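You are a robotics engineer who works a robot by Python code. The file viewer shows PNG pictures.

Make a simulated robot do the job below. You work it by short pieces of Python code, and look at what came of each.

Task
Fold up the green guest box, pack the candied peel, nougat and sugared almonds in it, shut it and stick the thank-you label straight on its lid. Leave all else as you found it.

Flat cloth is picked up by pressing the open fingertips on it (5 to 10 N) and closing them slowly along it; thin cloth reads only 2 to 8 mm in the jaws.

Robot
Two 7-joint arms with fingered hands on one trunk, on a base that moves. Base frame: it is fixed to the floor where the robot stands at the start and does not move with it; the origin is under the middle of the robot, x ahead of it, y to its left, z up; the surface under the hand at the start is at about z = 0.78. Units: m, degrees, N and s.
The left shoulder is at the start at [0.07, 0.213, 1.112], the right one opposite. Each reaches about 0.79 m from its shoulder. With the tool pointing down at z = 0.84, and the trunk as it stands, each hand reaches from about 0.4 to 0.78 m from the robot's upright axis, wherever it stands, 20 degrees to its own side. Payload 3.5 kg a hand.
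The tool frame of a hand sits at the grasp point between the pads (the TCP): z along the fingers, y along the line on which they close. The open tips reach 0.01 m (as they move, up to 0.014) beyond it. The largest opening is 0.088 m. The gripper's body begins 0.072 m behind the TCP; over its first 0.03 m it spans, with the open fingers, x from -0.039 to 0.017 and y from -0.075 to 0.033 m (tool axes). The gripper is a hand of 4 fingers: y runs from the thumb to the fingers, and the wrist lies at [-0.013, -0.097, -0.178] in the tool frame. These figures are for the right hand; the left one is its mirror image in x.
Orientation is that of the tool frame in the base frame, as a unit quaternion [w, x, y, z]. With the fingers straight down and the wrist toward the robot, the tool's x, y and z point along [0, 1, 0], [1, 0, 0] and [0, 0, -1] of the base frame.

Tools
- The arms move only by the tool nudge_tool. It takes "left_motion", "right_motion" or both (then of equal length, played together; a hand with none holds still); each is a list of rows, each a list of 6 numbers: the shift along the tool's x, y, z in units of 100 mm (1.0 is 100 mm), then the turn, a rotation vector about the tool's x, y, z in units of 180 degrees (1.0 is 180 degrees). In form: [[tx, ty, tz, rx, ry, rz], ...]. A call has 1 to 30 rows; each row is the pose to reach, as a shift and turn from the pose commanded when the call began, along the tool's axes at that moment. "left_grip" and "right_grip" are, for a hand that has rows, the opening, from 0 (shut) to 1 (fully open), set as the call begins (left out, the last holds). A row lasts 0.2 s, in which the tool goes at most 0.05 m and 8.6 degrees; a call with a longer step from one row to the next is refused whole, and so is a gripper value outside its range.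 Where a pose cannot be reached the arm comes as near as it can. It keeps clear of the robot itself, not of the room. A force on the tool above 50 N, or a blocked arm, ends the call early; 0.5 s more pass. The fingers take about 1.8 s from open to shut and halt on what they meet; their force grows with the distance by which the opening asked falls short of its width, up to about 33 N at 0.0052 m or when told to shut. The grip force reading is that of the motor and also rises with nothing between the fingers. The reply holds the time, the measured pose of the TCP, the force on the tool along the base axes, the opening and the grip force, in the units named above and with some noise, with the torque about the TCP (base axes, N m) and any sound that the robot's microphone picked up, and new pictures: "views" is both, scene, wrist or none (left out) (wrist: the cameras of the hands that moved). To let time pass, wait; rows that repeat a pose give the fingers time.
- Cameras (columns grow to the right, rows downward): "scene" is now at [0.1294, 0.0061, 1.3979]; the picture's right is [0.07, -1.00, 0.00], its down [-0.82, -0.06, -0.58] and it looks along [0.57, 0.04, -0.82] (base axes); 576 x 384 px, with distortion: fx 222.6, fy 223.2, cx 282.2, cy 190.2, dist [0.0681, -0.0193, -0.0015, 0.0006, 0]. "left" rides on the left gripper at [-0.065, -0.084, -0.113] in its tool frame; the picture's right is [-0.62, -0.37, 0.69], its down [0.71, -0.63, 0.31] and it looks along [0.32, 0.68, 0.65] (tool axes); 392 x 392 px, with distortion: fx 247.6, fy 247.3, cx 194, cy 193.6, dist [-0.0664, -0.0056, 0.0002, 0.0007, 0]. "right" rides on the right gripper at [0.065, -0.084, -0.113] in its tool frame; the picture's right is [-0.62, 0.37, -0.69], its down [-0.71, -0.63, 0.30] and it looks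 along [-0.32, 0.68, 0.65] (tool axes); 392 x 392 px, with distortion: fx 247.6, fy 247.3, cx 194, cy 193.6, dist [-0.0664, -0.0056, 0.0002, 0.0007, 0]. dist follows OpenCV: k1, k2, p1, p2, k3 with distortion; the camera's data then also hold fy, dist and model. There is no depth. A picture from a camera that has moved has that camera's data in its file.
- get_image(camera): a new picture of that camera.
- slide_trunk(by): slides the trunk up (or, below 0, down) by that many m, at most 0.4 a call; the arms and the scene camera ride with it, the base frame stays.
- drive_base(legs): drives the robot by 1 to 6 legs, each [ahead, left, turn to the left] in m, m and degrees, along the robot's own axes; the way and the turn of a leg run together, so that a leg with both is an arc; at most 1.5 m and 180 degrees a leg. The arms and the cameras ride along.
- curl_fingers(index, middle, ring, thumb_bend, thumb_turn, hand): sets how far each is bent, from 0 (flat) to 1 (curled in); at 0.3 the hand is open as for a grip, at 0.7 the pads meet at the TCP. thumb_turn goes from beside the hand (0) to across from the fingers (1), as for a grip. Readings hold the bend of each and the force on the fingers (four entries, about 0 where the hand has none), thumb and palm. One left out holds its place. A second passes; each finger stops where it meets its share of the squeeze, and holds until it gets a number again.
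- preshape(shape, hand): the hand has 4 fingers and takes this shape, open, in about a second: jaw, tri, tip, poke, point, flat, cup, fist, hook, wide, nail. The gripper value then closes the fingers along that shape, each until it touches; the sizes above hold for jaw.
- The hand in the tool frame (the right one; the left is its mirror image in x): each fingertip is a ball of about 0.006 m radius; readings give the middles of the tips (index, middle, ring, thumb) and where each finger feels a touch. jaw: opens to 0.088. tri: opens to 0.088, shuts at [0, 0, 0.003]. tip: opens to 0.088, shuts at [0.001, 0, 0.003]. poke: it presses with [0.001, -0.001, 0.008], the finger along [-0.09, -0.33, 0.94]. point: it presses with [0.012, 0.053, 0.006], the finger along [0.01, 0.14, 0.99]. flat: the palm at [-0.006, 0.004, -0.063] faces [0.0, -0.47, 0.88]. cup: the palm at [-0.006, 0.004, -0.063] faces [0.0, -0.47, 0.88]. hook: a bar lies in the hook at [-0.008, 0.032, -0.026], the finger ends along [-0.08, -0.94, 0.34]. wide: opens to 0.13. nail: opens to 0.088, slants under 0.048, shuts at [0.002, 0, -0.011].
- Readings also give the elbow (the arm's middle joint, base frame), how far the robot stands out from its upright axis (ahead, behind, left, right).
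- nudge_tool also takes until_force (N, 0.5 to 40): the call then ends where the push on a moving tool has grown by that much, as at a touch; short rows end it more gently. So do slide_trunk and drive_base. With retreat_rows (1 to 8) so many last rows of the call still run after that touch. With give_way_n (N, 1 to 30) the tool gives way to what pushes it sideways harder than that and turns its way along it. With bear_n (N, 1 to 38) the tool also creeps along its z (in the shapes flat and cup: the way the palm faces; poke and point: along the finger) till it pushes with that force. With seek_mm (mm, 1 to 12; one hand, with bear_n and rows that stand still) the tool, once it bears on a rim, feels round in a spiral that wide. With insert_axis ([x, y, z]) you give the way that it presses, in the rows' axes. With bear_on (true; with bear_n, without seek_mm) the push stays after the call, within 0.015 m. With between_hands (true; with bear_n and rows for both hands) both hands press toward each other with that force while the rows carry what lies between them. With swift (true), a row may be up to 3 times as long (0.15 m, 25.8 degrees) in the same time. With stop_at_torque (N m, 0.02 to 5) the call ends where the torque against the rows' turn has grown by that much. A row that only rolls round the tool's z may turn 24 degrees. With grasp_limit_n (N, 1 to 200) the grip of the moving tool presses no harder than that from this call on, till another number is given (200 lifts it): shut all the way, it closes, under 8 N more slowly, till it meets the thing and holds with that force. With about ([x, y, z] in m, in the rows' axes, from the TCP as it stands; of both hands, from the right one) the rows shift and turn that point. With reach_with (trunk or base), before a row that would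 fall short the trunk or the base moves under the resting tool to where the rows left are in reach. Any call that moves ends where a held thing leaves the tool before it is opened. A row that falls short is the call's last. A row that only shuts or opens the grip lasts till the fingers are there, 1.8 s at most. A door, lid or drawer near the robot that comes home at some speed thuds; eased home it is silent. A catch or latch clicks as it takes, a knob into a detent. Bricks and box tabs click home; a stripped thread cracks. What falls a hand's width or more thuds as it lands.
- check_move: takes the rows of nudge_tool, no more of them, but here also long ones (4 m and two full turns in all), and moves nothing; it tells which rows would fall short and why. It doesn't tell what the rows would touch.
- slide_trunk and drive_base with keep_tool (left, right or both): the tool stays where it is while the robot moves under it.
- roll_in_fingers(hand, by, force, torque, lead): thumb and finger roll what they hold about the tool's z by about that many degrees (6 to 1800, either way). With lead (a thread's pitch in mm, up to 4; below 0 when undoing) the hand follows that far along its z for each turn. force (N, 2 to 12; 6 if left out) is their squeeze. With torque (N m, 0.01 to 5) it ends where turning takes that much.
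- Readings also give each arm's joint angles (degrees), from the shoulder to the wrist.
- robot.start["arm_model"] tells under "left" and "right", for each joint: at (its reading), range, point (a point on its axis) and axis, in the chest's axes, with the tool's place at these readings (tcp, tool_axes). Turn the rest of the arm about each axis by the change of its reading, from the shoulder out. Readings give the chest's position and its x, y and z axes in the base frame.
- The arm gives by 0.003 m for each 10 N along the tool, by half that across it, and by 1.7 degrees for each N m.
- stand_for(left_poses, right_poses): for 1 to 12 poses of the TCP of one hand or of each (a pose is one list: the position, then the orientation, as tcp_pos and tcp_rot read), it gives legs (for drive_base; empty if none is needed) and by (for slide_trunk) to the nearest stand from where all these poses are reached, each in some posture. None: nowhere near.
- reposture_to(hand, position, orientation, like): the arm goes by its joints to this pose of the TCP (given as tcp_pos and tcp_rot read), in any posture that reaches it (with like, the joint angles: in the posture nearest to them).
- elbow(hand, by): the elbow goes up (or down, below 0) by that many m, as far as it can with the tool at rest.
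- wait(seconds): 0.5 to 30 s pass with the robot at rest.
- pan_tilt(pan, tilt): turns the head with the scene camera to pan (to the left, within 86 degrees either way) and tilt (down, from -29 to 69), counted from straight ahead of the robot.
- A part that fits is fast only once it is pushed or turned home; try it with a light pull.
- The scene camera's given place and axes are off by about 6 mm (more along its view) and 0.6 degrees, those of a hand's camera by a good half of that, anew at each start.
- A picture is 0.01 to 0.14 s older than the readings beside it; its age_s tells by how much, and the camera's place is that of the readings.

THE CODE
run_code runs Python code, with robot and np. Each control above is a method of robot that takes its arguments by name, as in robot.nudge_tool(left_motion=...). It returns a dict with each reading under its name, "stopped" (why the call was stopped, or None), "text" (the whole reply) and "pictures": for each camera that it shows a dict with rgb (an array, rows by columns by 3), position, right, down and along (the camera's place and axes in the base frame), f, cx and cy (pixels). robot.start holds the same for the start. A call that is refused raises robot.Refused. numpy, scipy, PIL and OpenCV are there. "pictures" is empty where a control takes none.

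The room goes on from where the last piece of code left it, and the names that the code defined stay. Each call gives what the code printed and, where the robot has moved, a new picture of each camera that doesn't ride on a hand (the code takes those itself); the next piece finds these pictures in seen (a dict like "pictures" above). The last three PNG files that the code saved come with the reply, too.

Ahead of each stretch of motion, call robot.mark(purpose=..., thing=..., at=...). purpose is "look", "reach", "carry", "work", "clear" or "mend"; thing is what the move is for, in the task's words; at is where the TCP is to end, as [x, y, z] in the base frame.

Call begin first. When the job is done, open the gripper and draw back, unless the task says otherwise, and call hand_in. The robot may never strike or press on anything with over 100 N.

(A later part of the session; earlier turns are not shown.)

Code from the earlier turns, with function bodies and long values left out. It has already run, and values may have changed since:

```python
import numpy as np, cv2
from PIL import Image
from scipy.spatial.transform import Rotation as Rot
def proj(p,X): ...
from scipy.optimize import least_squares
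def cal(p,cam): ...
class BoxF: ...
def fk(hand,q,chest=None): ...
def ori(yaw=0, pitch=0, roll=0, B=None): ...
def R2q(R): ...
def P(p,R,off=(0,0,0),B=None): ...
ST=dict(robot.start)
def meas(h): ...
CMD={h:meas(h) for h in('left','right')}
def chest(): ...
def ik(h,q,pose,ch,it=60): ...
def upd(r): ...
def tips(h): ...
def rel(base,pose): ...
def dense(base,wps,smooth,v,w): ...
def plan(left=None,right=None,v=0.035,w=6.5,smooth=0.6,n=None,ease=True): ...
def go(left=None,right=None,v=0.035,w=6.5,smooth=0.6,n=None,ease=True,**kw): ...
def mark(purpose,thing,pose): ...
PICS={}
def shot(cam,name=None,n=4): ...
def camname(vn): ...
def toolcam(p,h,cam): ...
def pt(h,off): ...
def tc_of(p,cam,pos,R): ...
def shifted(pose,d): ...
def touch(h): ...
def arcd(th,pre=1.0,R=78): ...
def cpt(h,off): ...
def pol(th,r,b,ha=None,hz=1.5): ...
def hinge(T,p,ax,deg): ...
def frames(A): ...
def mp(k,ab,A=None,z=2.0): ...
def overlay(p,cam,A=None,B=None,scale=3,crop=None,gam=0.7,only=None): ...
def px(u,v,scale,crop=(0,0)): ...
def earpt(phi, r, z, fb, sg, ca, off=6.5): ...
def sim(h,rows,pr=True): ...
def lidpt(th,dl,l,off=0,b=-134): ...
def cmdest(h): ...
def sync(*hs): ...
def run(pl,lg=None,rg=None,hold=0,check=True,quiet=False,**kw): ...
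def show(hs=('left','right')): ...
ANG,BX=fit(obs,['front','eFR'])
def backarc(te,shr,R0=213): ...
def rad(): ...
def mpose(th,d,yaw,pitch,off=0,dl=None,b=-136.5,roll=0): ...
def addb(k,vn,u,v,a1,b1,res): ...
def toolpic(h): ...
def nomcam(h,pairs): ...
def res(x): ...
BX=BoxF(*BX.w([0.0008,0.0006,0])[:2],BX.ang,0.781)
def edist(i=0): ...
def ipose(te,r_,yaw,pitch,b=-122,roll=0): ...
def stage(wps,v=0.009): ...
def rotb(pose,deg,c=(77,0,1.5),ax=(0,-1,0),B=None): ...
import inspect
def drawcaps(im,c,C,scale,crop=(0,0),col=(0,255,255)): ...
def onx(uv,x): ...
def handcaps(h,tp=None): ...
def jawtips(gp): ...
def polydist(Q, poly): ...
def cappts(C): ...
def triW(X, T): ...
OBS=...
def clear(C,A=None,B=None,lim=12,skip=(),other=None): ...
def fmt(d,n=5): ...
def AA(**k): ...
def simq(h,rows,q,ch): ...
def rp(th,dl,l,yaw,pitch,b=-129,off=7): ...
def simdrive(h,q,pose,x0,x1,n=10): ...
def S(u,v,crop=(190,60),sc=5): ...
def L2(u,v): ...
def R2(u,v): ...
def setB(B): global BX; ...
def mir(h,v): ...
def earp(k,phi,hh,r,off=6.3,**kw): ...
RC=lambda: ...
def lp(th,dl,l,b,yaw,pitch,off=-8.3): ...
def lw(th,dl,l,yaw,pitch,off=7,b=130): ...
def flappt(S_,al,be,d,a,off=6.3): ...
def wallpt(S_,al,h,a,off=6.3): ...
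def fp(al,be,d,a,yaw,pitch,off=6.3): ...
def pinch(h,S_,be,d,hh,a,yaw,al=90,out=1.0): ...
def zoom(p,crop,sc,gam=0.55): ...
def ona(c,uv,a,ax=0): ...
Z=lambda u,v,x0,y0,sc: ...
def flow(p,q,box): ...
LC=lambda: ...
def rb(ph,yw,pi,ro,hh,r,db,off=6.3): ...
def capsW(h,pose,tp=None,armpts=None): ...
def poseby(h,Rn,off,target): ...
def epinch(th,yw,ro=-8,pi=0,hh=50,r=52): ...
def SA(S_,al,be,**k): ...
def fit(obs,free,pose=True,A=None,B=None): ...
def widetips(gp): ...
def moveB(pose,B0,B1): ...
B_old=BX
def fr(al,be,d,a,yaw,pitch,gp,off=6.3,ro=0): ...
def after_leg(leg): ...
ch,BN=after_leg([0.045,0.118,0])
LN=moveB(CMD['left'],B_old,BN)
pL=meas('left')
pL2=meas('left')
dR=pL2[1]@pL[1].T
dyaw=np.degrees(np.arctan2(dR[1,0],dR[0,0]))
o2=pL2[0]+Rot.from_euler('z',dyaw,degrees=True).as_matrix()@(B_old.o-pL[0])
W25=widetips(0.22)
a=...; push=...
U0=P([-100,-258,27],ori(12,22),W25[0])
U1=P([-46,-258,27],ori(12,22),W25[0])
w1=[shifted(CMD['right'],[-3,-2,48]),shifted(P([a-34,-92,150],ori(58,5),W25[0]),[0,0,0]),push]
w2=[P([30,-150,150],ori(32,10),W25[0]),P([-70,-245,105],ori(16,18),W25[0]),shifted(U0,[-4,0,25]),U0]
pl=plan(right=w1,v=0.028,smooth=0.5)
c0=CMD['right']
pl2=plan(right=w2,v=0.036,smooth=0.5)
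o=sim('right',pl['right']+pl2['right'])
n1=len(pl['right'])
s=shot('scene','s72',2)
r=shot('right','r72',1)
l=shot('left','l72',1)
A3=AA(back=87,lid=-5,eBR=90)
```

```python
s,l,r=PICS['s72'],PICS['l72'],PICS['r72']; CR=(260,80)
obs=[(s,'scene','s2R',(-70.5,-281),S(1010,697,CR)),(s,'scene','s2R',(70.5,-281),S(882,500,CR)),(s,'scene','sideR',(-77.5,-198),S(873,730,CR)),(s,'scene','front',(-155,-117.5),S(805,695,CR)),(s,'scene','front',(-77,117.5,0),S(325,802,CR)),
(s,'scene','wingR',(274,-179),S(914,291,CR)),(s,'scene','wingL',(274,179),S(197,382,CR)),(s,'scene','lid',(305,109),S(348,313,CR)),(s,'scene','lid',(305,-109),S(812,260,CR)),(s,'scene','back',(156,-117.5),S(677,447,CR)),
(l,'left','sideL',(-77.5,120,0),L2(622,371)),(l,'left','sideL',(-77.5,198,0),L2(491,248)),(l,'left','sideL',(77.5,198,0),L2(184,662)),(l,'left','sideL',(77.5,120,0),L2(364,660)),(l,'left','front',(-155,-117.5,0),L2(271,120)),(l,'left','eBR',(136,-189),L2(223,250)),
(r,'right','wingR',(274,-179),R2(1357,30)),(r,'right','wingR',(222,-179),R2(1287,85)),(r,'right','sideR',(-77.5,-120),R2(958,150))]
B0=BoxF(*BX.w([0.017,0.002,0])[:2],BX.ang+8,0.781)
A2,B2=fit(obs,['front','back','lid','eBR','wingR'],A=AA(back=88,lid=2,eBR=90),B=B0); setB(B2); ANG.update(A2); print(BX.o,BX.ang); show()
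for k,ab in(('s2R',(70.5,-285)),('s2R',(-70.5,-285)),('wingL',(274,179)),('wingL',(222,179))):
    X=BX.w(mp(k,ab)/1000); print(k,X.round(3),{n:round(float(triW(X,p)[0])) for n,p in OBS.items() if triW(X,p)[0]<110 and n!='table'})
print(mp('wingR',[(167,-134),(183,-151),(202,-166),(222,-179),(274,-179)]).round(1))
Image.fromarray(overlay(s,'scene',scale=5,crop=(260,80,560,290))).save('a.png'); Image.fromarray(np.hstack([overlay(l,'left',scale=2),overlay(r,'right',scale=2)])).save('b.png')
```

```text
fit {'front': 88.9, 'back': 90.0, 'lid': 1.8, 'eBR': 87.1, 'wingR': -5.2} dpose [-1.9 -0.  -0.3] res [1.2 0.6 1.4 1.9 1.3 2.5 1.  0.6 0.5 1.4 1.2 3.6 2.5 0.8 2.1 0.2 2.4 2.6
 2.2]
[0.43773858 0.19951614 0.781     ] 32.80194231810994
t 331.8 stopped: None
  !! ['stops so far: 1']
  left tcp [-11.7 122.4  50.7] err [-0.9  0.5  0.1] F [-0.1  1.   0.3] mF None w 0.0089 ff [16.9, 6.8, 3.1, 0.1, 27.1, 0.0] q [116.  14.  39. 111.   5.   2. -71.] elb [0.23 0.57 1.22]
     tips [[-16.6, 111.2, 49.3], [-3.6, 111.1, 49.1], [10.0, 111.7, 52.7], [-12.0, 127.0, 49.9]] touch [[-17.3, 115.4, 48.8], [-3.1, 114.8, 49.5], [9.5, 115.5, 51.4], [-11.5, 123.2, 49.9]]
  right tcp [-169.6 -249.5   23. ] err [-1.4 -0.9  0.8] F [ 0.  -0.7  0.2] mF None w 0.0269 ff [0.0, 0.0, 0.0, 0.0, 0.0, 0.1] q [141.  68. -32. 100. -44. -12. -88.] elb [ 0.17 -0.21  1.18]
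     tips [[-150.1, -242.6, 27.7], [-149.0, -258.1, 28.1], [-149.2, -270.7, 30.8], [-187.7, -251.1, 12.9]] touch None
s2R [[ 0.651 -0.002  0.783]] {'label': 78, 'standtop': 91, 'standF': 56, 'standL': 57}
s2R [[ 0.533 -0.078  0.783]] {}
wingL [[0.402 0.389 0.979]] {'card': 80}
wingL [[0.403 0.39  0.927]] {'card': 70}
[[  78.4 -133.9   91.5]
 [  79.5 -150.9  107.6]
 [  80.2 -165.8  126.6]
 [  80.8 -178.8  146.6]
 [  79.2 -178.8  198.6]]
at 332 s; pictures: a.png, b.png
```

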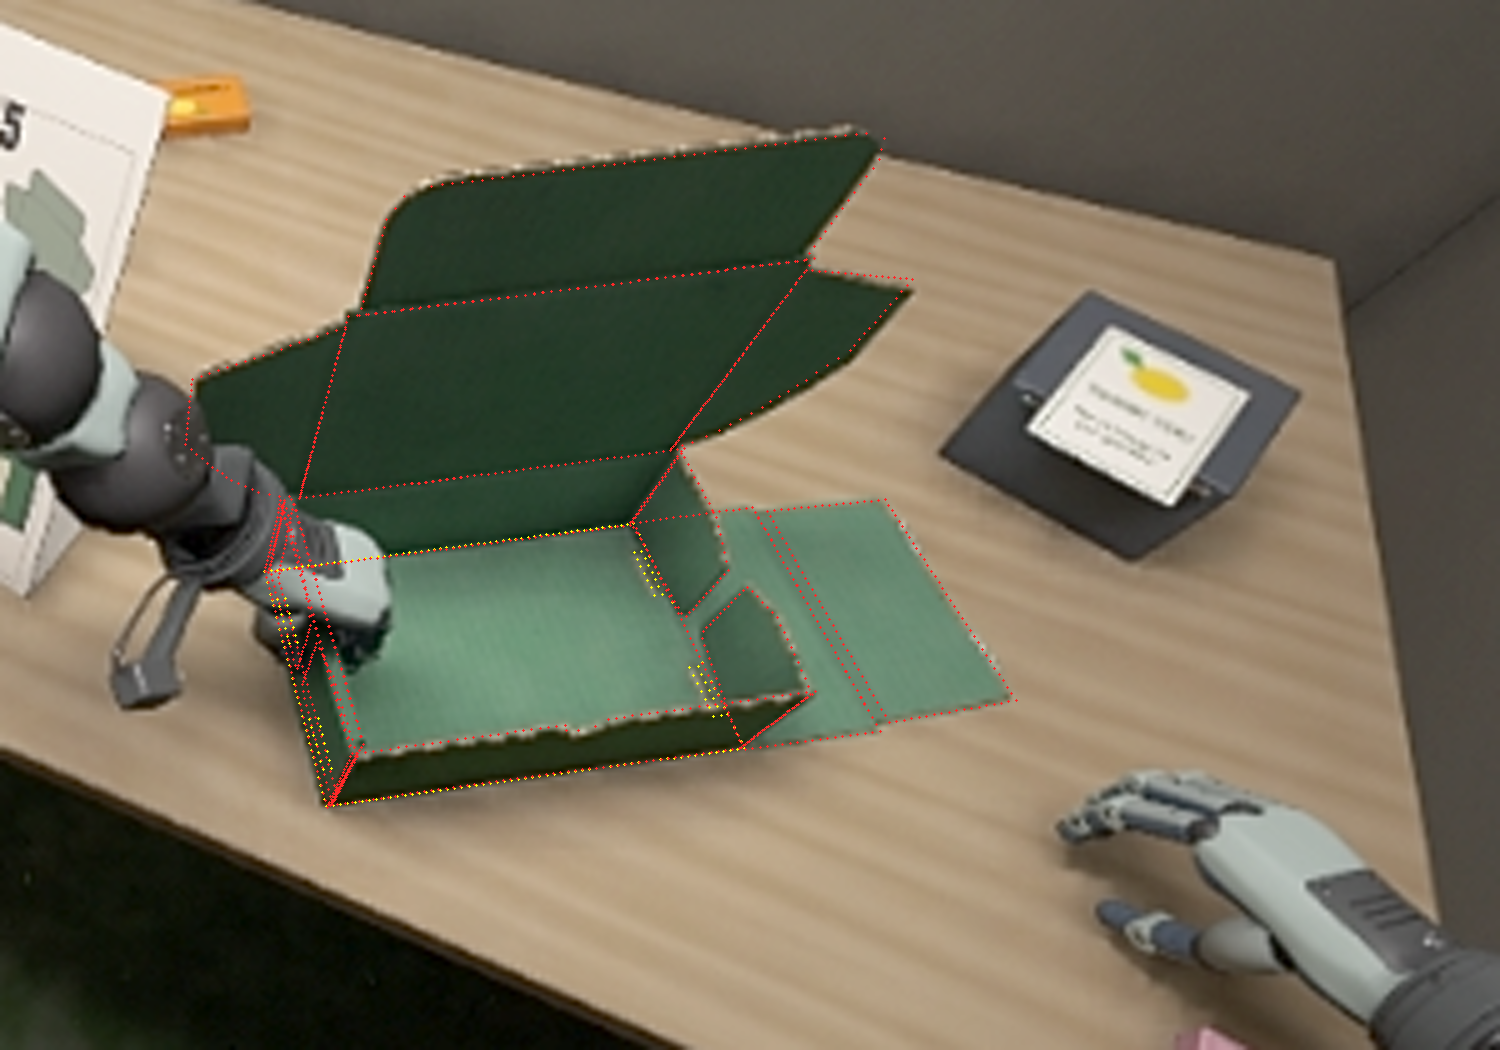

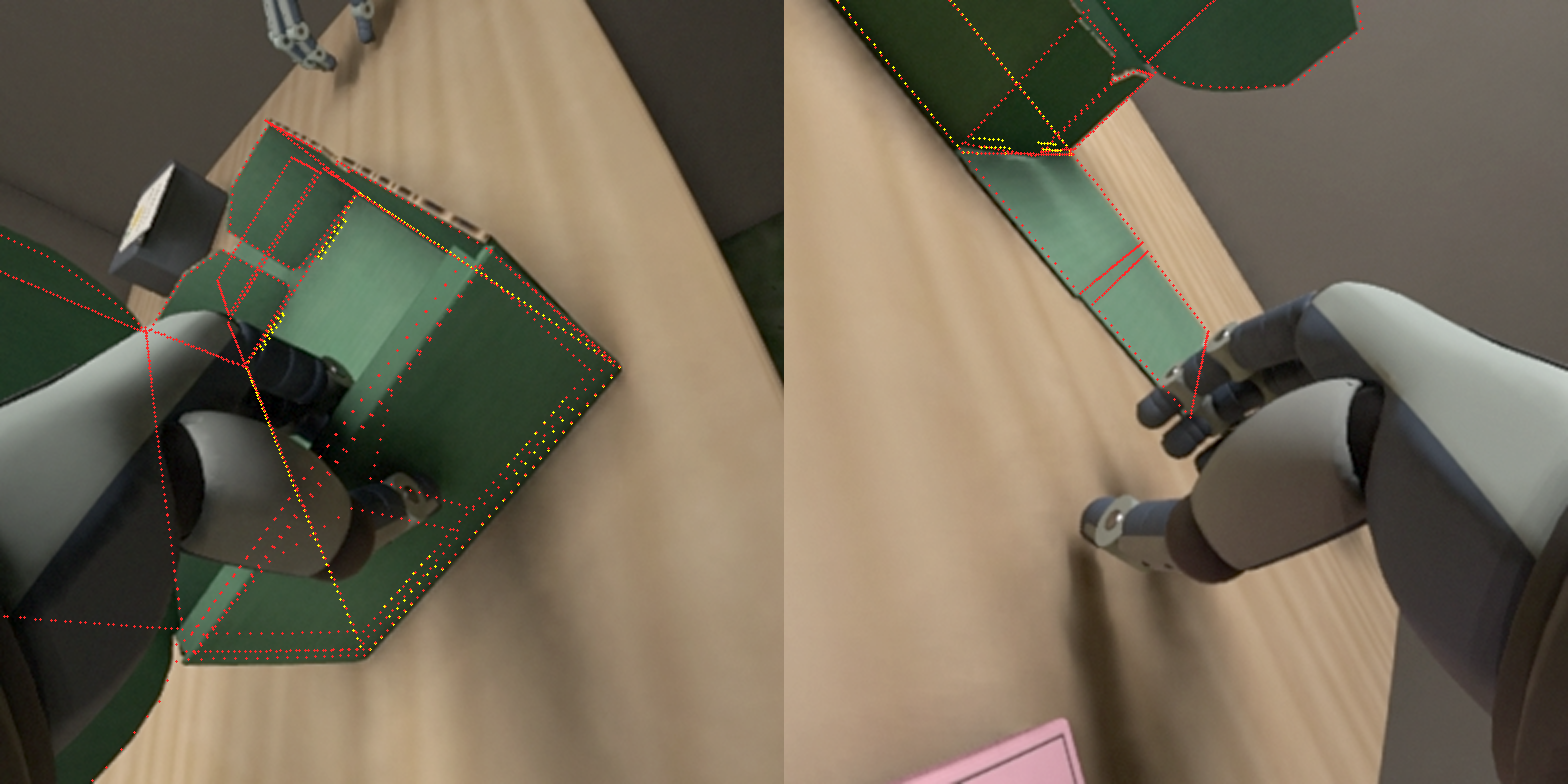

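```python
sync('left'); L0=CMD['left']; LP0=shifted(L0,[0,0,-3])
rows=[shifted(L0,[0,0,-1.5]),LP0]+[shifted(rotb(L0,d,c=(0,122,0),ax=(-1,0,0)),[0,0,-3]) for d in(1.5,3.5,5.5,7.5,9)]
sim('left',rows); print((BX.b(rows[-1][0])*1000).round(1))
mark('work','green guest box (tip it so that the right flap lifts)',rows[-1])
r=run({'left':rows},grasp_limit_n=30,lg=0.0,hold=1)
s=shot('scene','s73',1); r=shot('right','r73',1)
Image.fromarray(overlay(s,'scene',scale=5,crop=(260,80,560,290))).save('a.png'); Image.fromarray(overlay(r,'right',scale=2)).save('b.png')
```

```text
left sim: maxerr 0.0002 minmargin 30 elbow y range 0.566 0.603 end q [112.  21.  37. 114.  -5.   7. -82.]
[-11.7 130.4  47. ]
t 333.5 stopped: None
  !! ['stops so far: 1']
  left tcp [-10.9 129.   48.7] err [ 0.8 -1.3  1.7] F [-1.4 -1.1  2.1] mF None w 0.0095 ff [15.8, 7.1, 3.7, 0.0, 25.5, 0.0] q [112.  21.  37. 114.  -5.   7. -81.] elb [0.22 0.6  1.2 ]
     tips [[-15.1, 118.0, 49.0], [-3.7, 118.6, 48.9], [10.8, 118.7, 52.3], [-10.7, 133.9, 47.4]] touch [[-14.6, 122.0, 48.0], [-3.2, 120.2, 48.9], [10.0, 123.0, 50.9], [-9.5, 131.3, 46.9]]
at 334 s; pictures: scene, a.png, b.png
```

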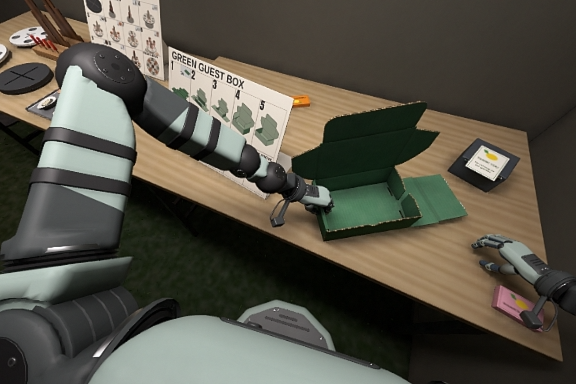

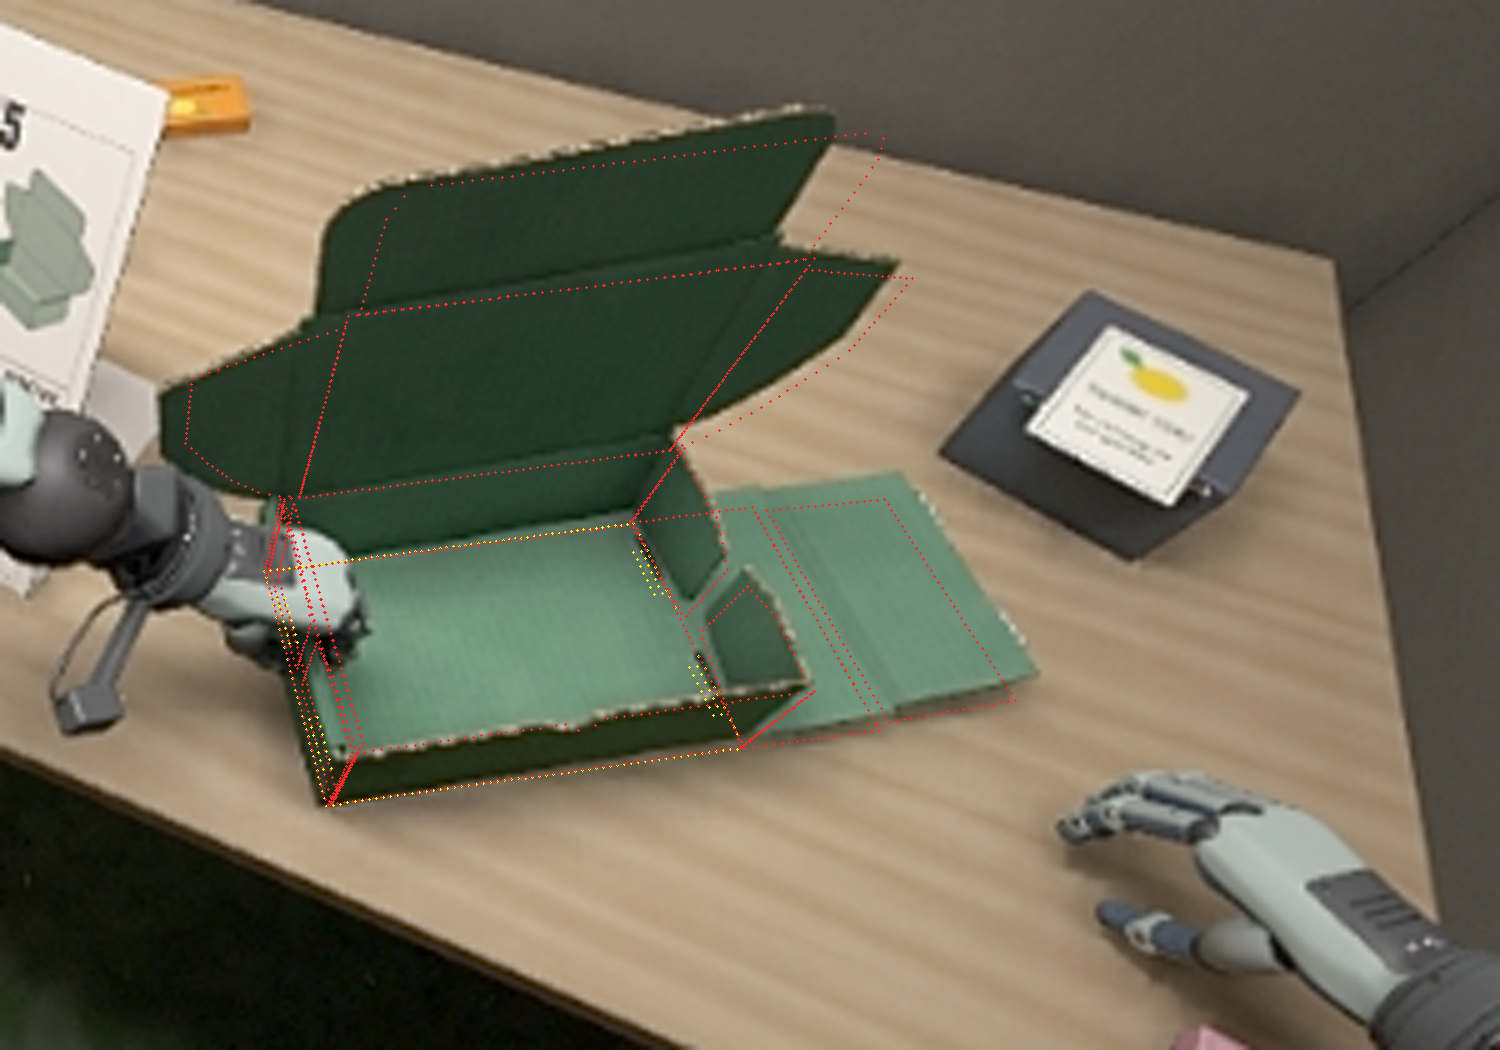

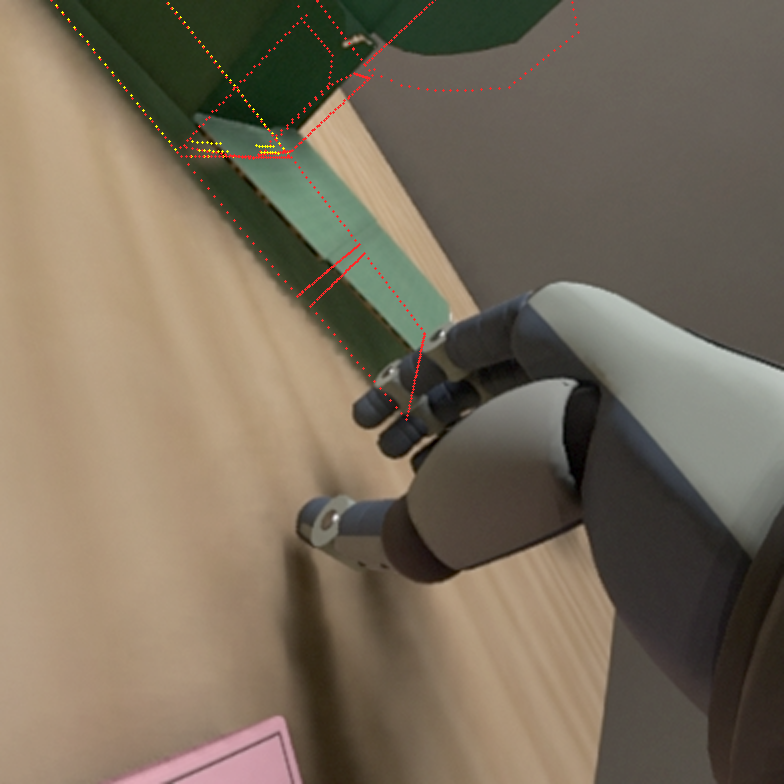

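```python
import copy
def tiltB(B,t,da=0,db=0,dy=0):
    B1=BoxF(*B.w([da/1000,db/1000,0])[:2],B.ang+dy,0.781); c=B1.w([0,0.121,0]); Rr=Rot.from_rotvec(B1.R@np.array([-1,0,0.])*np.radians(t)).as_matrix()
    B2=copy.copy(B1); B2.R=Rr@B1.R; B2.o=c+Rr@(B1.o-c); return B2
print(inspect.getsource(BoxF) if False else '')
s,r=PICS['s73'],PICS['r73']; cs,cr=cal(s,'scene'),cal(r,'right')
obs=[(cs,'s2R',(-70.5,-281),S(1040,675,CR)),(cs,'s2R',(70.5,-281),S(902,473,CR)),(cs,'sideR',(-77.5,-198),S(893,708,CR)),(cs,'front',(-155,-117.5),S(810,685,CR)),(cs,'wingR',(274,-179),S(900,263,CR)),(cs,'wingL',(274,179),S(162,393,CR)),(cs,'lid',(305,109),S(304,321,CR)),(cs,'lid',(305,-109),S(782,235,CR)),(cs,'front',(-77,117.5),S(322,803,CR)),
(cr,'sideR',(-77.5,-120),L2(197,117)),(cr,'sideR',(-77.5,-198),L2(327,262)),(cr,'wingR',(222,-179),L2(516,43))]
def res(x): B=tiltB(BX,*x[:4]); A=AA(sideR=x[4]); return np.concatenate([proj(c,B.w(mp(k,ab,A)/1000))[0]-np.array(uv) for c,k,ab,uv in obs])
x=least_squares(res,[5,0,0,0,0.]).x; print(x.round(1),np.abs(res(x)).max().round(1)); BT=tiltB(BX,*x[:4]); AT=AA(sideR=x[4])
print((BX.b(BT.w(mp('s2R',[(-73,-210),(-71.5,-258),(-70.5,-281)],AT,z=0)/1000))*1000).round(1))
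for pit,zz in((22,21),(28,24),(34,27)):
  for aa in(-64,-58,-52):
    x_=P([aa,-262,zz],ori(10,pit),widetips(0.1)[0]); print(pit,aa,fmt(clear(capsW('right',x_,widetips(0.1)),AT,BT,lim=8),5))
```

```text
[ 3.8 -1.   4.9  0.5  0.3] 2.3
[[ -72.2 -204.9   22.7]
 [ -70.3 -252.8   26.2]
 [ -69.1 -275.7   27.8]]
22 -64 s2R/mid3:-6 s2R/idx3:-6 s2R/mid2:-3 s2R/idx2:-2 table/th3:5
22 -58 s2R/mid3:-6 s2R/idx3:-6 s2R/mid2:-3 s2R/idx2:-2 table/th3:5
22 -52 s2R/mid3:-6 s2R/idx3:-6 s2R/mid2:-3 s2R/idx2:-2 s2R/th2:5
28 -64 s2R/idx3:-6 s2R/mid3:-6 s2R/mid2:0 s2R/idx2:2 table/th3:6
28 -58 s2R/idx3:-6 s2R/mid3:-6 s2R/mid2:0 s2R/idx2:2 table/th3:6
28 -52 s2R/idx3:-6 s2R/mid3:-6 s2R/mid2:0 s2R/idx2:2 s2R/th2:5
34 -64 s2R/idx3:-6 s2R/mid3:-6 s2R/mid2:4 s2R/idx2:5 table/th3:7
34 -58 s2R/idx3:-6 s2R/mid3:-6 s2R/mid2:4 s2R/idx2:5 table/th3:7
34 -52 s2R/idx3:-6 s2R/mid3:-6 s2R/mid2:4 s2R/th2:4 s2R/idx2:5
at 334 s; pictures: none, as the robot has not moved
```

```python
rows=[shifted(rotb(L0,d,c=(0,122,0),ax=(-1,0,0)),[0,0,-3-(d-9)*0.25]) for d in(10.5,12.5,14.5,16)]
o=sim('left',rows); print(fmt(clear(capsW('left',rows[-1],None,o[-1][2]),lim=60,skip=('sideL','s1L','s2L','eFL','eBL','table','base','front','back','lid','wingL')),4))
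r=run({'left':rows},hold=1)
s=shot('scene','s74',1); r=shot('right','r74',1); BT=tiltB(BX,10,-1,5,0.5)
Image.fromarray(overlay(s,'scene',None,BT,scale=5,crop=(260,80,560,290))).save('a.png'); Image.fromarray(overlay(r,'right',None,BT,scale=2)).save('b.png')
```

```text
left sim: maxerr 0.0003 minmargin 29 elbow y range 0.608 0.627 end q [107.  26.  35. 115. -14.   8. -91.]

t 334.7 stopped: None
  !! ['stops so far: 1']
  left tcp [-10.7 135.2  46.9] err [ 1.  -1.2  3. ] F [-0.8 -0.5  7.2] mF None w 0.0096 ff [16.3, 7.6, 3.6, 0.1, 25.6, 0.0] q [108.  26.  35. 116. -13.   8. -90.] elb [0.21 0.63 1.18]
     tips [[-14.9, 124.3, 48.5], [-3.6, 124.8, 48.4], [10.9, 125.3, 51.7], [-10.5, 139.9, 45.0]] touch [[-14.2, 126.6, 48.4], [-3.5, 127.4, 48.0], [10.3, 129.0, 50.3], [-9.0, 136.2, 45.3]]
at 335 s; pictures: scene, a.png, b.png
```

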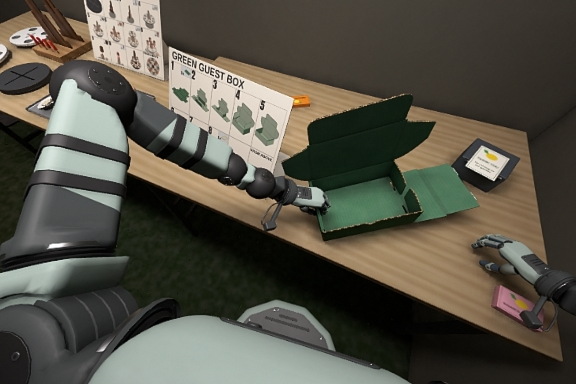

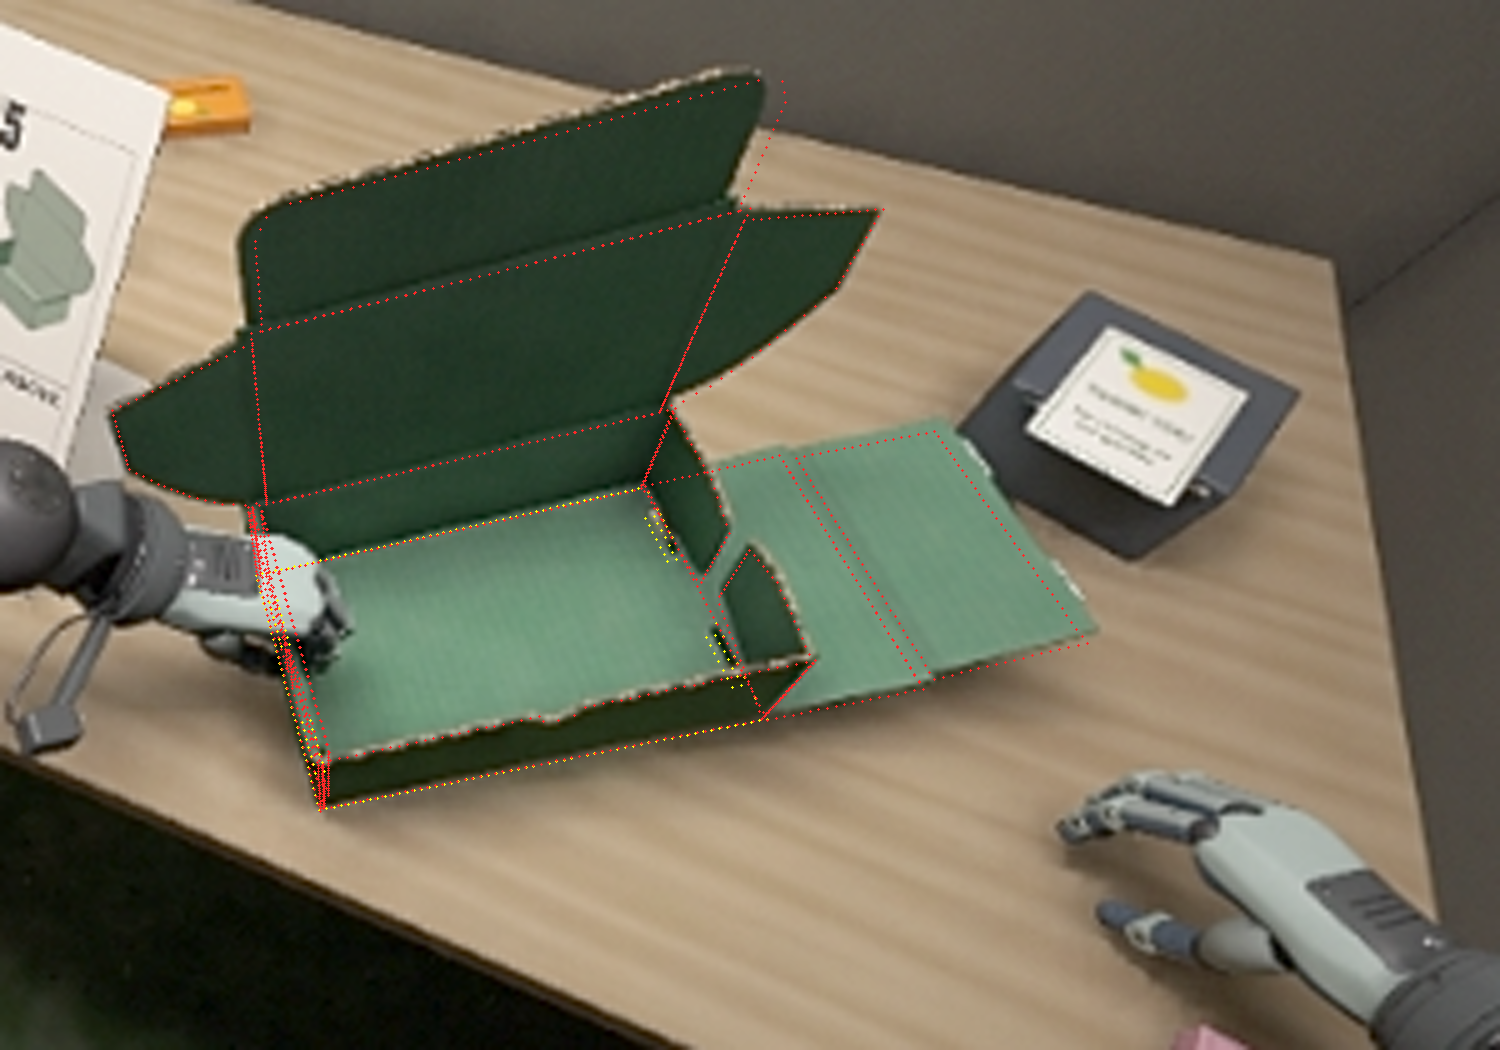

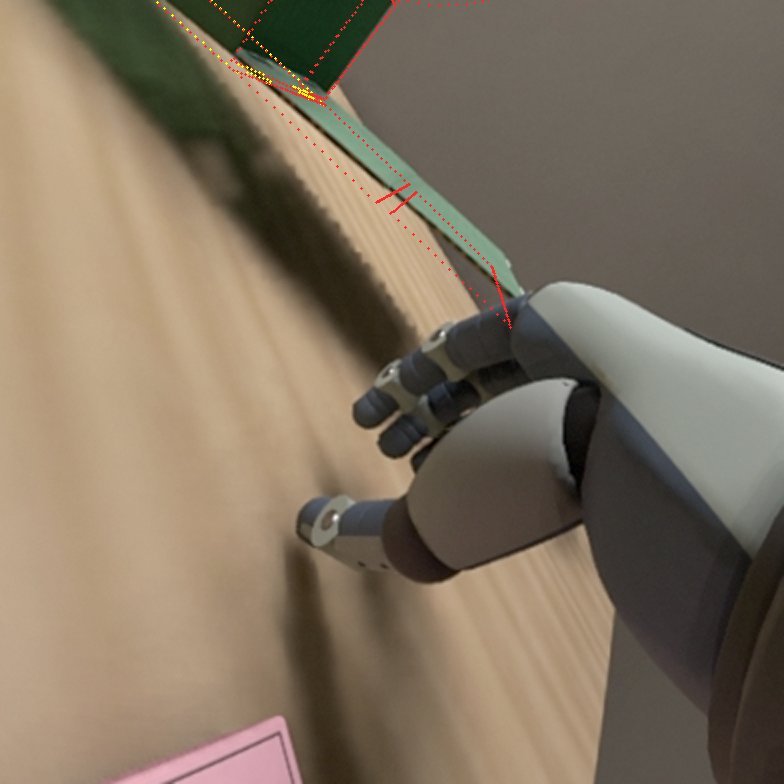

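```python
BT=tiltB(BX,11,-1,5,0.5); print((BX.b(BT.w(mp('s2R',[(-71.5,-258),(-70.5,-281)],z=0)/1000))*1000).round(1))
BF=BoxF(*BX.w([-0.001,0.005,0])[:2],BX.ang+0.5,0.781); setB(BF); sync('right')
for pit in(36,44):
    U0=P([-112,-262,50],ori(14,pit),W25[0]); U1=P([-44,-260,50],ori(16,pit),W25[0])
    rows=plan(right=[U0,U1],v=0.025)['right']; o=sim('right',rows); q=o[-1][0]; print(min(oo[2][3:6,1].min() for oo in o).round(3))
    print([fmt(clear(capsW('right',x,W25,oo[2]),None,BT,lim=12),3) for x,oo in zip(rows,o)])
    RR=[(26,12,58,-44,20,pit,0.22,8),(38,16,60,-44,28,pit-3,0.22,7),(54,16,61,-40,38,pit-6,0.22,6.3),(68,16,62,-30,52,33,0.3,6.3),(80,17,62,-18,66,31,0.4,6.3),(90,19,62,-10,78,30,0.5,6.3),(91,42,62,-6,84,30,0.53,6.3),(91,66,61,-6,87,29,0.53,6.3),(91,90,59,-6,88,28,0.53,6.3)]
    for p in RR:
        x=fr(*p); q,e=ik('right',q,x,chest()); pts=fk('right',q,chest())[2]
        print(p[:2],(BX.b(x[0]+x[1]@widetips(p[6])[0]/1000)*1000).round(),q.round(),round(e,4),pts[3:6,1].round(2),fmt(clear(capsW('right',x,widetips(p[6]),pts),SA('R',p[0],p[1]),lim=14,other=LC()),5))
```

```text
[[ -70.3 -246.7   72.3]
 [ -69.1 -269.2   76.7]]
right sim: maxerr 0.0002 minmargin 32 elbow y range -0.225 -0.19 end q [ 91.  66.  28.  69. -50. -29. -78.]
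-0.25
['table/th3:8', 'wall/fore:24', 'wall/fore:18 wall/fore1:22', 'wall/fore:17 wall/fore1:21', 's2R/mid2:1 s2R/mid1:2 s2R/idx2:4', 's2R/idx2:-8 s2R/mid2:-6 s2R/mid1:-5', 's2R/idx2:-8 s2R/mid2:-6 s2R/mid1:-6']
(26, 12) [ -44. -248.   68.] [ 96.  67.  25.  71. -49. -33. -79.] 0.0 [-0.19 -0.22 -0.2 ] s2R/idx2:-6 s2R/idx3:-6 s2R/mid2:-2 s2R/mid3:-0 s2R/idx1:6
(38, 16) [ -44. -229.   98.] [109.  66.  18.  74. -43. -41. -80.] 0.0001 [-0.19 -0.22 -0.19] s2R/idx2:-8 s2R/idx3:-6 s2R/mid2:2 s2R/mid3:3 s2R/idx1:5
(54, 16) [ -40. -198.  126.] [117.  62.  13.  76. -41. -49. -80.] 0.0 [-0.18 -0.2  -0.17] s2R/idx2:-7 s2R/idx3:-6 s2R/mid2:4 s2R/mid3:6 s2R/idx1:7
(68, 16) [ -30. -165.  142.] [102.  59.  33.  64. -46. -65. -75.] 0.0001 [-0.16 -0.18 -0.15] s2R/idx2:-2 s2R/idx3:-1 s2R/mid2:7 s2R/mid3:8 s2R/idx1:10
(80, 17) [ -18. -134.  148.] [ 92.  52.  48.  53. -44. -81. -76.] 0.0 [-0.13 -0.14 -0.12] s2R/idx3:0 s2R/idx2:2 s2R/mid3:5 s2R/mid2:8 s2R/ring3:12
(90, 19) [ -10. -106.  148.] [ 86.  43.  59.  43. -37. -95. -81.] 0.0003 [-0.09 -0.1  -0.08] s2R/idx3:0 s2R/mid3:2 s2R/idx2:7 s2R/ring3:7 s2R/mid2:9
(91, 42) [ -6. -79. 137.] [ 84.  39.  60.  40. -36. -98. -84.] 0.0 [-0.07 -0.07 -0.04] s2R/idx3:0 s2R/mid3:0 s2R/ring3:4 s2R/idx2:11 s2R/mid2:12
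(91, 66) [ -6. -61. 117.] [ 83.  36.  57.  40. -38. -98. -85.] 0.0 [-0.06 -0.05 -0.02] s2R/mid3:-0 s2R/idx3:0 s2R/ring3:3 sideR/th3:6 s1R/th3:6
(91, 90) [ -6. -54.  91.] [ 81.  34.  56.  38. -38. -97. -87.] 0.0 [-0.05 -0.04 -0.01] eFR/th3:-3 eFR/th2:-2 sideR/th3:-1 s2R/mid3:-0 s2R/idx3:0
right sim: maxerr 0.0000 minmargin 16 elbow y range -0.231 -0.179 end q [ 73.  63.  39.  57. -66. -28. -69.]
-0.262
['table/th3:7', 'table/th3:9 wall/fore:24', 'table/th3:11 wall/fore:20 wall/fore1:24', 'wall/fore:7 wall/fore1:11 pink/cam:24', 'wall/fore:5 wall/fore1:9 pink/cam:19', 's2R/mid2:5 s2R/idx2:7 s2R/mid1:7', 's2R/idx2:-8 s2R/idx1:-5 s2R/mid1:-5', 's2R/idx2:-8 s2R/mid1:-6 s2R/idx1:-5']
(26, 12) [ -44. -248.   68.] [ 79.  64.  36.  60. -65. -32. -70.] 0.0 [-0.18 -0.24 -0.21] s2R/idx2:-7 s2R/idx3:-6 s2R/mid2:-2 s2R/mid3:0 s2R/idx1:4
(38, 16) [ -44. -229.   98.] [ 92.  65.  28.  65. -61. -41. -70.] 0.0001 [-0.18 -0.23 -0.2 ] s2R/idx2:-8 s2R/idx3:-6 s2R/mid2:3 s2R/idx1:4 s2R/mid3:4
(54, 16) [ -40. -198.  126.] [102.  62.  22.  67. -58. -49. -70.] 0.0 [-0.18 -0.21 -0.18] s2R/idx2:-6 s2R/idx3:-4 s2R/mid2:5 s2R/mid3:7 s2R/idx1:7
(68, 16) [ -30. -165.  142.] [100.  56.  29.  60. -58. -63. -66.] 0.0002 [-0.16 -0.19 -0.15] s2R/idx2:-2 s2R/idx3:-1 s2R/mid2:7 s2R/mid3:8 s2R/idx1:10
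(80, 17) [ -18. -134.  148.] [ 89.  50.  50.  49. -52. -83. -68.] 0.0 [-0.13 -0.15 -0.12] s2R/idx3:0 s2R/idx2:2 s2R/mid3:5 s2R/mid2:8 s2R/ring3:12
(90, 19) [ -10. -106.  148.] [ 84.  42.  62.  40. -43. -97. -76.] 0.0 [-0.09 -0.1  -0.08] s2R/idx3:0 s2R/mid3:2 s2R/idx2:7 s2R/ring3:7 s2R/mid2:9
(91, 42) [ -6. -79. 137.] [  82.   38.   63.   38.  -41. -100.  -79.] 0.0 [-0.07 -0.07 -0.04] s2R/idx3:0 s2R/mid3:0 s2R/ring3:4 s2R/idx2:11 s2R/mid2:12
(91, 66) [ -6. -61. 117.] [  81.   35.   60.   37.  -43. -100.  -80.] 0.0 [-0.06 -0.05 -0.02] s2R/mid3:-0 s2R/idx3:0 s2R/ring3:3 sideR/th3:6 s1R/th3:6
(91, 90) [ -6. -54.  91.] [ 78.  33.  59.  35. -43. -99. -82.] 0.0 [-0.04 -0.04 -0.01] eFR/th3:-3 eFR/th2:-2 sideR/th3:-1 s2R/mid3:-0 s2R/idx3:0
at 335 s; pictures: none, as the robot has not moved
```

```python
W53=widetips(0.53)
U0=P([-118,-246,52],ori(4,27),W53[0]); U1=P([-52,-248,52],ori(6,28),W53[0])
rows=plan(right=[U0,U1],v=0.022)['right']; o=sim('right',rows); q=o[-1][0]; print([round(float(oo[2][3:6,1].min()),3) for oo in o])
print([fmt(clear(capsW('right',x,W53,oo[2]),None,BT,lim=12),3) for x,oo in zip(rows,o)])
RR=[(26,12,56,-50,12,28,0.53,9),(38,16,59,-50,22,28,0.53,8),(54,16,61,-46,34,28,0.53,7),(68,16,62,-34,50,28,0.53,6.3),(80,17,62,-20,64,28,0.53,6.3),(90,19,62,-10,76,28,0.53,6.3),(91,42,62,-6,82,28,0.53,6.3),(91,66,61,-6,85,28,0.53,6.3),(91,90,59,-6,86,27,0.53,6.3)]
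for p in RR:
    x=fr(*p); q,e=ik('right',q,x,chest()); pts=fk('right',q,chest())[2]
    print(p[:2],(BX.b(x[0]+x[1]@W53[0]/1000)*1000).round(),q.round(),round(e,4),pts[3:6,1].round(2),fmt(clear(capsW('right',x,W53,pts),SA('R',p[0],p[1]),lim=14,other=LC()),5))
```

```text
right sim: maxerr 0.0001 minmargin 30 elbow y range -0.218 -0.205 end q [120.  69.   1.  91. -37. -13. -86.]
[-0.231, -0.228, -0.221, -0.215, -0.209, -0.205]
['table/th3:3', 'table/th3:8', 'table/th3:8', 's2R/idx2:5 s2R/ring2:5 s2R/mid2:6', 's2R/idx2:-8 s2R/mid2:-8 s2R/mid1:-4', 's2R/idx2:-8 s2R/mid2:-8 s2R/mid1:-5']
(26, 12) [ -50. -247.   66.] [120.  68.   2.  86. -38. -22. -84.] 0.0002 [-0.2  -0.21 -0.19] s2R/idx2:-8 s2R/idx3:-6 s2R/mid2:-2 s2R/mid3:2 s2R/idx1:2
(38, 16) [ -50. -229.   97.] [125.  66.   0.  84. -38. -33. -83.] 0.0 [-0.2  -0.22 -0.2 ] s2R/idx2:-8 s2R/idx3:-5 s2R/idx1:1 s2R/mid2:5 s2R/mid3:6
(54, 16) [ -46. -198.  126.] [125.  63.   3.  81. -40. -45. -82.] 0.0 [-0.19 -0.21 -0.18] s2R/idx2:-4 s2R/idx3:-2 s2R/idx1:6 s2R/mid2:8 s2R/mid3:10
(68, 16) [ -34. -165.  142.] [112.  58.  19.  69. -44. -61. -78.] 0.0 [-0.17 -0.19 -0.16] s2R/idx2:-0 s2R/idx3:0 s2R/mid3:9 s2R/mid2:9 s2R/idx1:12
(80, 17) [ -20. -134.  148.] [ 99.  52.  38.  57. -43. -77. -77.] 0.0 [-0.14 -0.15 -0.12] s2R/idx3:0 s2R/idx2:4 s2R/mid3:6 s2R/mid2:10 s2R/ring3:13
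(90, 19) [ -10. -106.  148.] [ 91.  45.  52.  47. -38. -90. -81.] 0.0 [-0.1  -0.11 -0.08] s2R/idx3:0 s2R/mid3:2 s2R/idx2:7 s2R/ring3:8 s2R/mid2:10
(91, 42) [ -6. -79. 137.] [ 89.  41.  53.  46. -38. -93. -84.] 0.0 [-0.08 -0.08 -0.05] s2R/idx3:0 s2R/mid3:1 s2R/ring3:5 s2R/idx2:11 s2R/mid2:12
(91, 66) [ -6. -61. 117.] [ 86.  38.  52.  45. -38. -92. -85.] 0.0 [-0.07 -0.06 -0.02] s2R/mid3:0 s2R/idx3:0 s2R/ring3:3 sideR/th3:6 s1R/th3:7
(91, 90) [ -6. -54.  91.] [ 84.  36.  51.  43. -39. -91. -87.] 0.0 [-0.06 -0.05 -0.02] eFR/th3:-5 eFR/th2:-2 sideR/th3:-0 s2R/mid3:-0 s2R/idx3:0
at 335 s; pictures: none, as the robot has not moved
```

```python
def fr(al,be,d,a,yaw,pitch,gp,off=6.3,ro=0): return P(flappt('R',al,be,d,a,off),ori(yaw,pitch,ro),widetips(gp)[0])
W1=widetips(1.0)
U0=P([-100,-244,50],ori(3,16),W1[0]); U1=P([-56,-246,50],ori(4,16),W1[0])
print(pt('right',W1[0]),pt('right',W1[3]),(BX.b(U0[0])*1000).round())
rows=plan(right=[shifted(CMD['right'],[0,3,16]),U0,U1],v=0.018)['right']; o=sim('right',rows); q=o[-1][0]; print([round(float(oo[2][3:6,1].min()),3) for oo in o])
print([fmt(clear(capsW('right',x,W1,oo[2]),None,BT,lim=12),3) for x,oo in zip(rows,o)])
RR=[(27,10,55,-46,10,20,1,10),(38,16,59,-42,19,23,1,8),(54,16,61,-36,31,25,1,7),(68,16,62,-28,46,26,1,6.3),(80,17,62,-18,61,26,1,6.3),(90,19,62,-10,74,26,1,6.3),(91,42,62,-6,82,27,0.7,6.3),(91,66,61,-6,85,28,0.53,6.3),(91,90,59,-6,86,27,0.53,6.3)]
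for p in RR:
    x=fr(*p); q,e=ik('right',q,x,chest()); pts=fk('right',q,chest())[2]
    print(p[:2],(BX.b(x[0]+x[1]@widetips(p[6])[0]/1000)*1000).round(),q.round(),round(e,4),pts[3:6,1].round(3),fmt(clear(capsW('right',x,widetips(p[6]),pts),SA('R',p[0],p[1]),lim=14,other=LC()),5))
```

```text
[-111.6 -243.9   58.9] [-239.8 -257.4    6.8] [-163. -252.   20.]
right sim: maxerr 0.0003 minmargin 28 elbow y range -0.21 -0.189 end q [130.  61. -14.  96. -32.  -9. -81.]
[-0.231, -0.225, -0.215, -0.209, -0.202, -0.198]
['pink/th3:-1 pink/th2:1 table/th3:9', 'pink/th3:1 pink/th2:4 table/th3:11', 'table/th3:7 pink/th3:9 pink/th2:9', 'table/th3:5 pink/th3:23 pink/th2:23', 's2R/idx2:2 s2R/ring2:4 s2R/mid2:4', 's2R/idx2:-3 s2R/mid1:-1 s2R/idx1:-1']
(27, 10) [ -46. -247.   65.] [125.  63.  -8.  89. -36. -17. -82.] 0.0 [-0.191 -0.213 -0.187] s2R/idx2:-8 s2R/idx1:-6 s2R/idx3:-4 s2R/mid1:-2 s2R/mid2:0
(38, 16) [ -42. -229.   97.] [126.  63.  -7.  85. -39. -28. -82.] 0.0 [-0.19  -0.22  -0.195] s2R/idx1:-6 s2R/idx2:-5 s2R/idx3:-2 s2R/mid2:8 s2R/mid1:9
(54, 16) [ -36. -198.  126.] [123.  61.  -2.  80. -43. -40. -81.] 0.0 [-0.182 -0.216 -0.189] s2R/idx2:0 s2R/idx3:1 s2R/idx1:4 s2R/mid3:12 s2R/mid2:13
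(68, 16) [ -28. -165.  142.] [112.  58.  13.  69. -47. -56. -78.] 0.0 [-0.166 -0.202 -0.172] s2R/idx3:0 s2R/idx2:5 s2R/mid3:9
(80, 17) [ -18. -134.  148.] [ 97.  53.  35.  55. -47. -74. -77.] 0.0 [-0.139 -0.169 -0.139] s2R/idx3:0 s2R/mid3:6 s2R/idx2:8
(90, 19) [ -10. -106.  148.] [ 87.  45.  52.  42. -39. -91. -82.] 0.0 [-0.101 -0.123 -0.098] s2R/idx3:0 s2R/mid3:3 s2R/ring3:8 s2R/idx2:11
(91, 42) [ -6. -79. 137.] [ 87.  40.  54.  42. -38. -95. -84.] 0.0 [-0.079 -0.081 -0.052] s2R/idx3:0 s2R/mid3:1 s2R/ring3:5 s2R/idx2:12 s2R/mid2:13
(91, 66) [ -6. -61. 117.] [ 86.  38.  52.  44. -40. -93. -84.] 0.0 [-0.069 -0.059 -0.025] s2R/mid3:0 s2R/idx3:0 s2R/ring3:3 sideR/th3:6 s1R/th3:7
(91, 90) [ -6. -54.  91.] [ 83.  36.  51.  42. -40. -92. -86.] 0.0 [-0.06  -0.05  -0.015] eFR/th3:-5 eFR/th2:-2 sideR/th3:-0 s2R/mid3:-0 s2R/idx3:0
at 335 s; pictures: none, as the robot has not moved
```

```python
U1=P([-57,-246,51.5],ori(4,16),W1[0]); print((BX.b(U1[0])*1000).round(1))
wp=[P([-156,-252,29],ori(4,17)),P([-135,-251,27],ori(4,16)),U1]
pl=plan(right=wp,n=9); o=sim('right',pl['right']); print([round(float(oo[2][3:6,1].min()),3) for oo in o])
for lag in(0,1.5):
  print([fmt(clear(capsW('right',x,widetips(min(1,0.22+0.11*(i+1+lag))),oo[2]),None,BT,lim=8),3) for i,(x,oo) in enumerate(zip(pl['right'],o))])
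mark('reach','green guest box, right side flap (fingers under it)',U1)
r=run(pl,rg=1.0); show(['left'])
s=shot('scene','s75',1); r=shot('right','r75',1)
Image.fromarray(overlay(s,'scene',None,BT,scale=5,crop=(260,80,560,290))).save('a.png'); Image.fromarray(overlay(r,'right',None,BT,scale=2)).save('b.png')
```

```text
[-120.1 -255.4   21. ]
right sim: maxerr 0.0002 minmargin 30 elbow y range -0.211 -0.189 end q [131.  61. -14.  97. -32.  -9. -81.]
[-0.229, -0.225, -0.22, -0.214, -0.211, -0.207, -0.203, -0.2, -0.199]
['table/th3:4', 'table/th3:4', 'table/th3:4', 'table/th3:4', 'table/th3:6', '', 's2R/idx2:-1 s2R/idx3:0 s2R/ring2:1', 's2R/idx2:-3 s2R/ring2:-1 s2R/mid2:-1', 's2R/idx2:-4 s2R/mid2:-2 s2R/ring2:-1']
['table/th3:0', 'table/th3:1', 'table/th3:3', 'table/th3:7', 'pink/th3:23', 's2R/idx3:6 s2R/idx2:6 s2R/ring2:6', 's2R/idx2:-1 s2R/idx3:0 s2R/ring2:1', 's2R/idx2:-3 s2R/ring2:-1 s2R/mid2:-1', 's2R/idx2:-4 s2R/mid2:-2 s2R/ring2:-1']
t 337.0 stopped: None
  !! ['stops so far: 1']
  right tcp [-120.3 -254.2   20.9] err [-0.2  1.3 -0.1] F [-0.5 -0.3 -0.2] mF None w 0.1295 ff [0.0, 0.6, 0.1, 0.1, 0.1, 0.1] q [131.  62. -15.  97. -33.  -8. -82.] elb [ 0.21 -0.19  1.18]
     tips [[-56.5, -245.5, 53.5], [-53.9, -259.0, 52.7], [-54.4, -273.1, 53.9], [-191.3, -258.6, 14.1]] touch [None, [-64.9, -258.1, 88.4], None, None]
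t 337.0 stopped: None
  !! ['stops so far: 1']
  left tcp [ -8.7 130.6  47.4] err [ 0.8 -0.8  3.5] F [0.8 0.3 6.6] mF None w 0.0085 ff [17.5, 5.7, 3.2, 0.0, 25.3, 0.1] q [108.  26.  35. 116. -14.   8. -90.] elb [0.21 0.63 1.18]
     tips [[-16.2, 120.5, 48.1], [-0.4, 119.9, 50.0], [12.9, 120.7, 52.3], [-8.5, 135.3, 45.5]] touch [[-15.3, 122.5, 47.2], [-1.3, 123.5, 47.3], [12.3, 123.9, 50.3], [-8.2, 131.3, 45.9]]
at 337 s; pictures: scene, a.png, b.png
```

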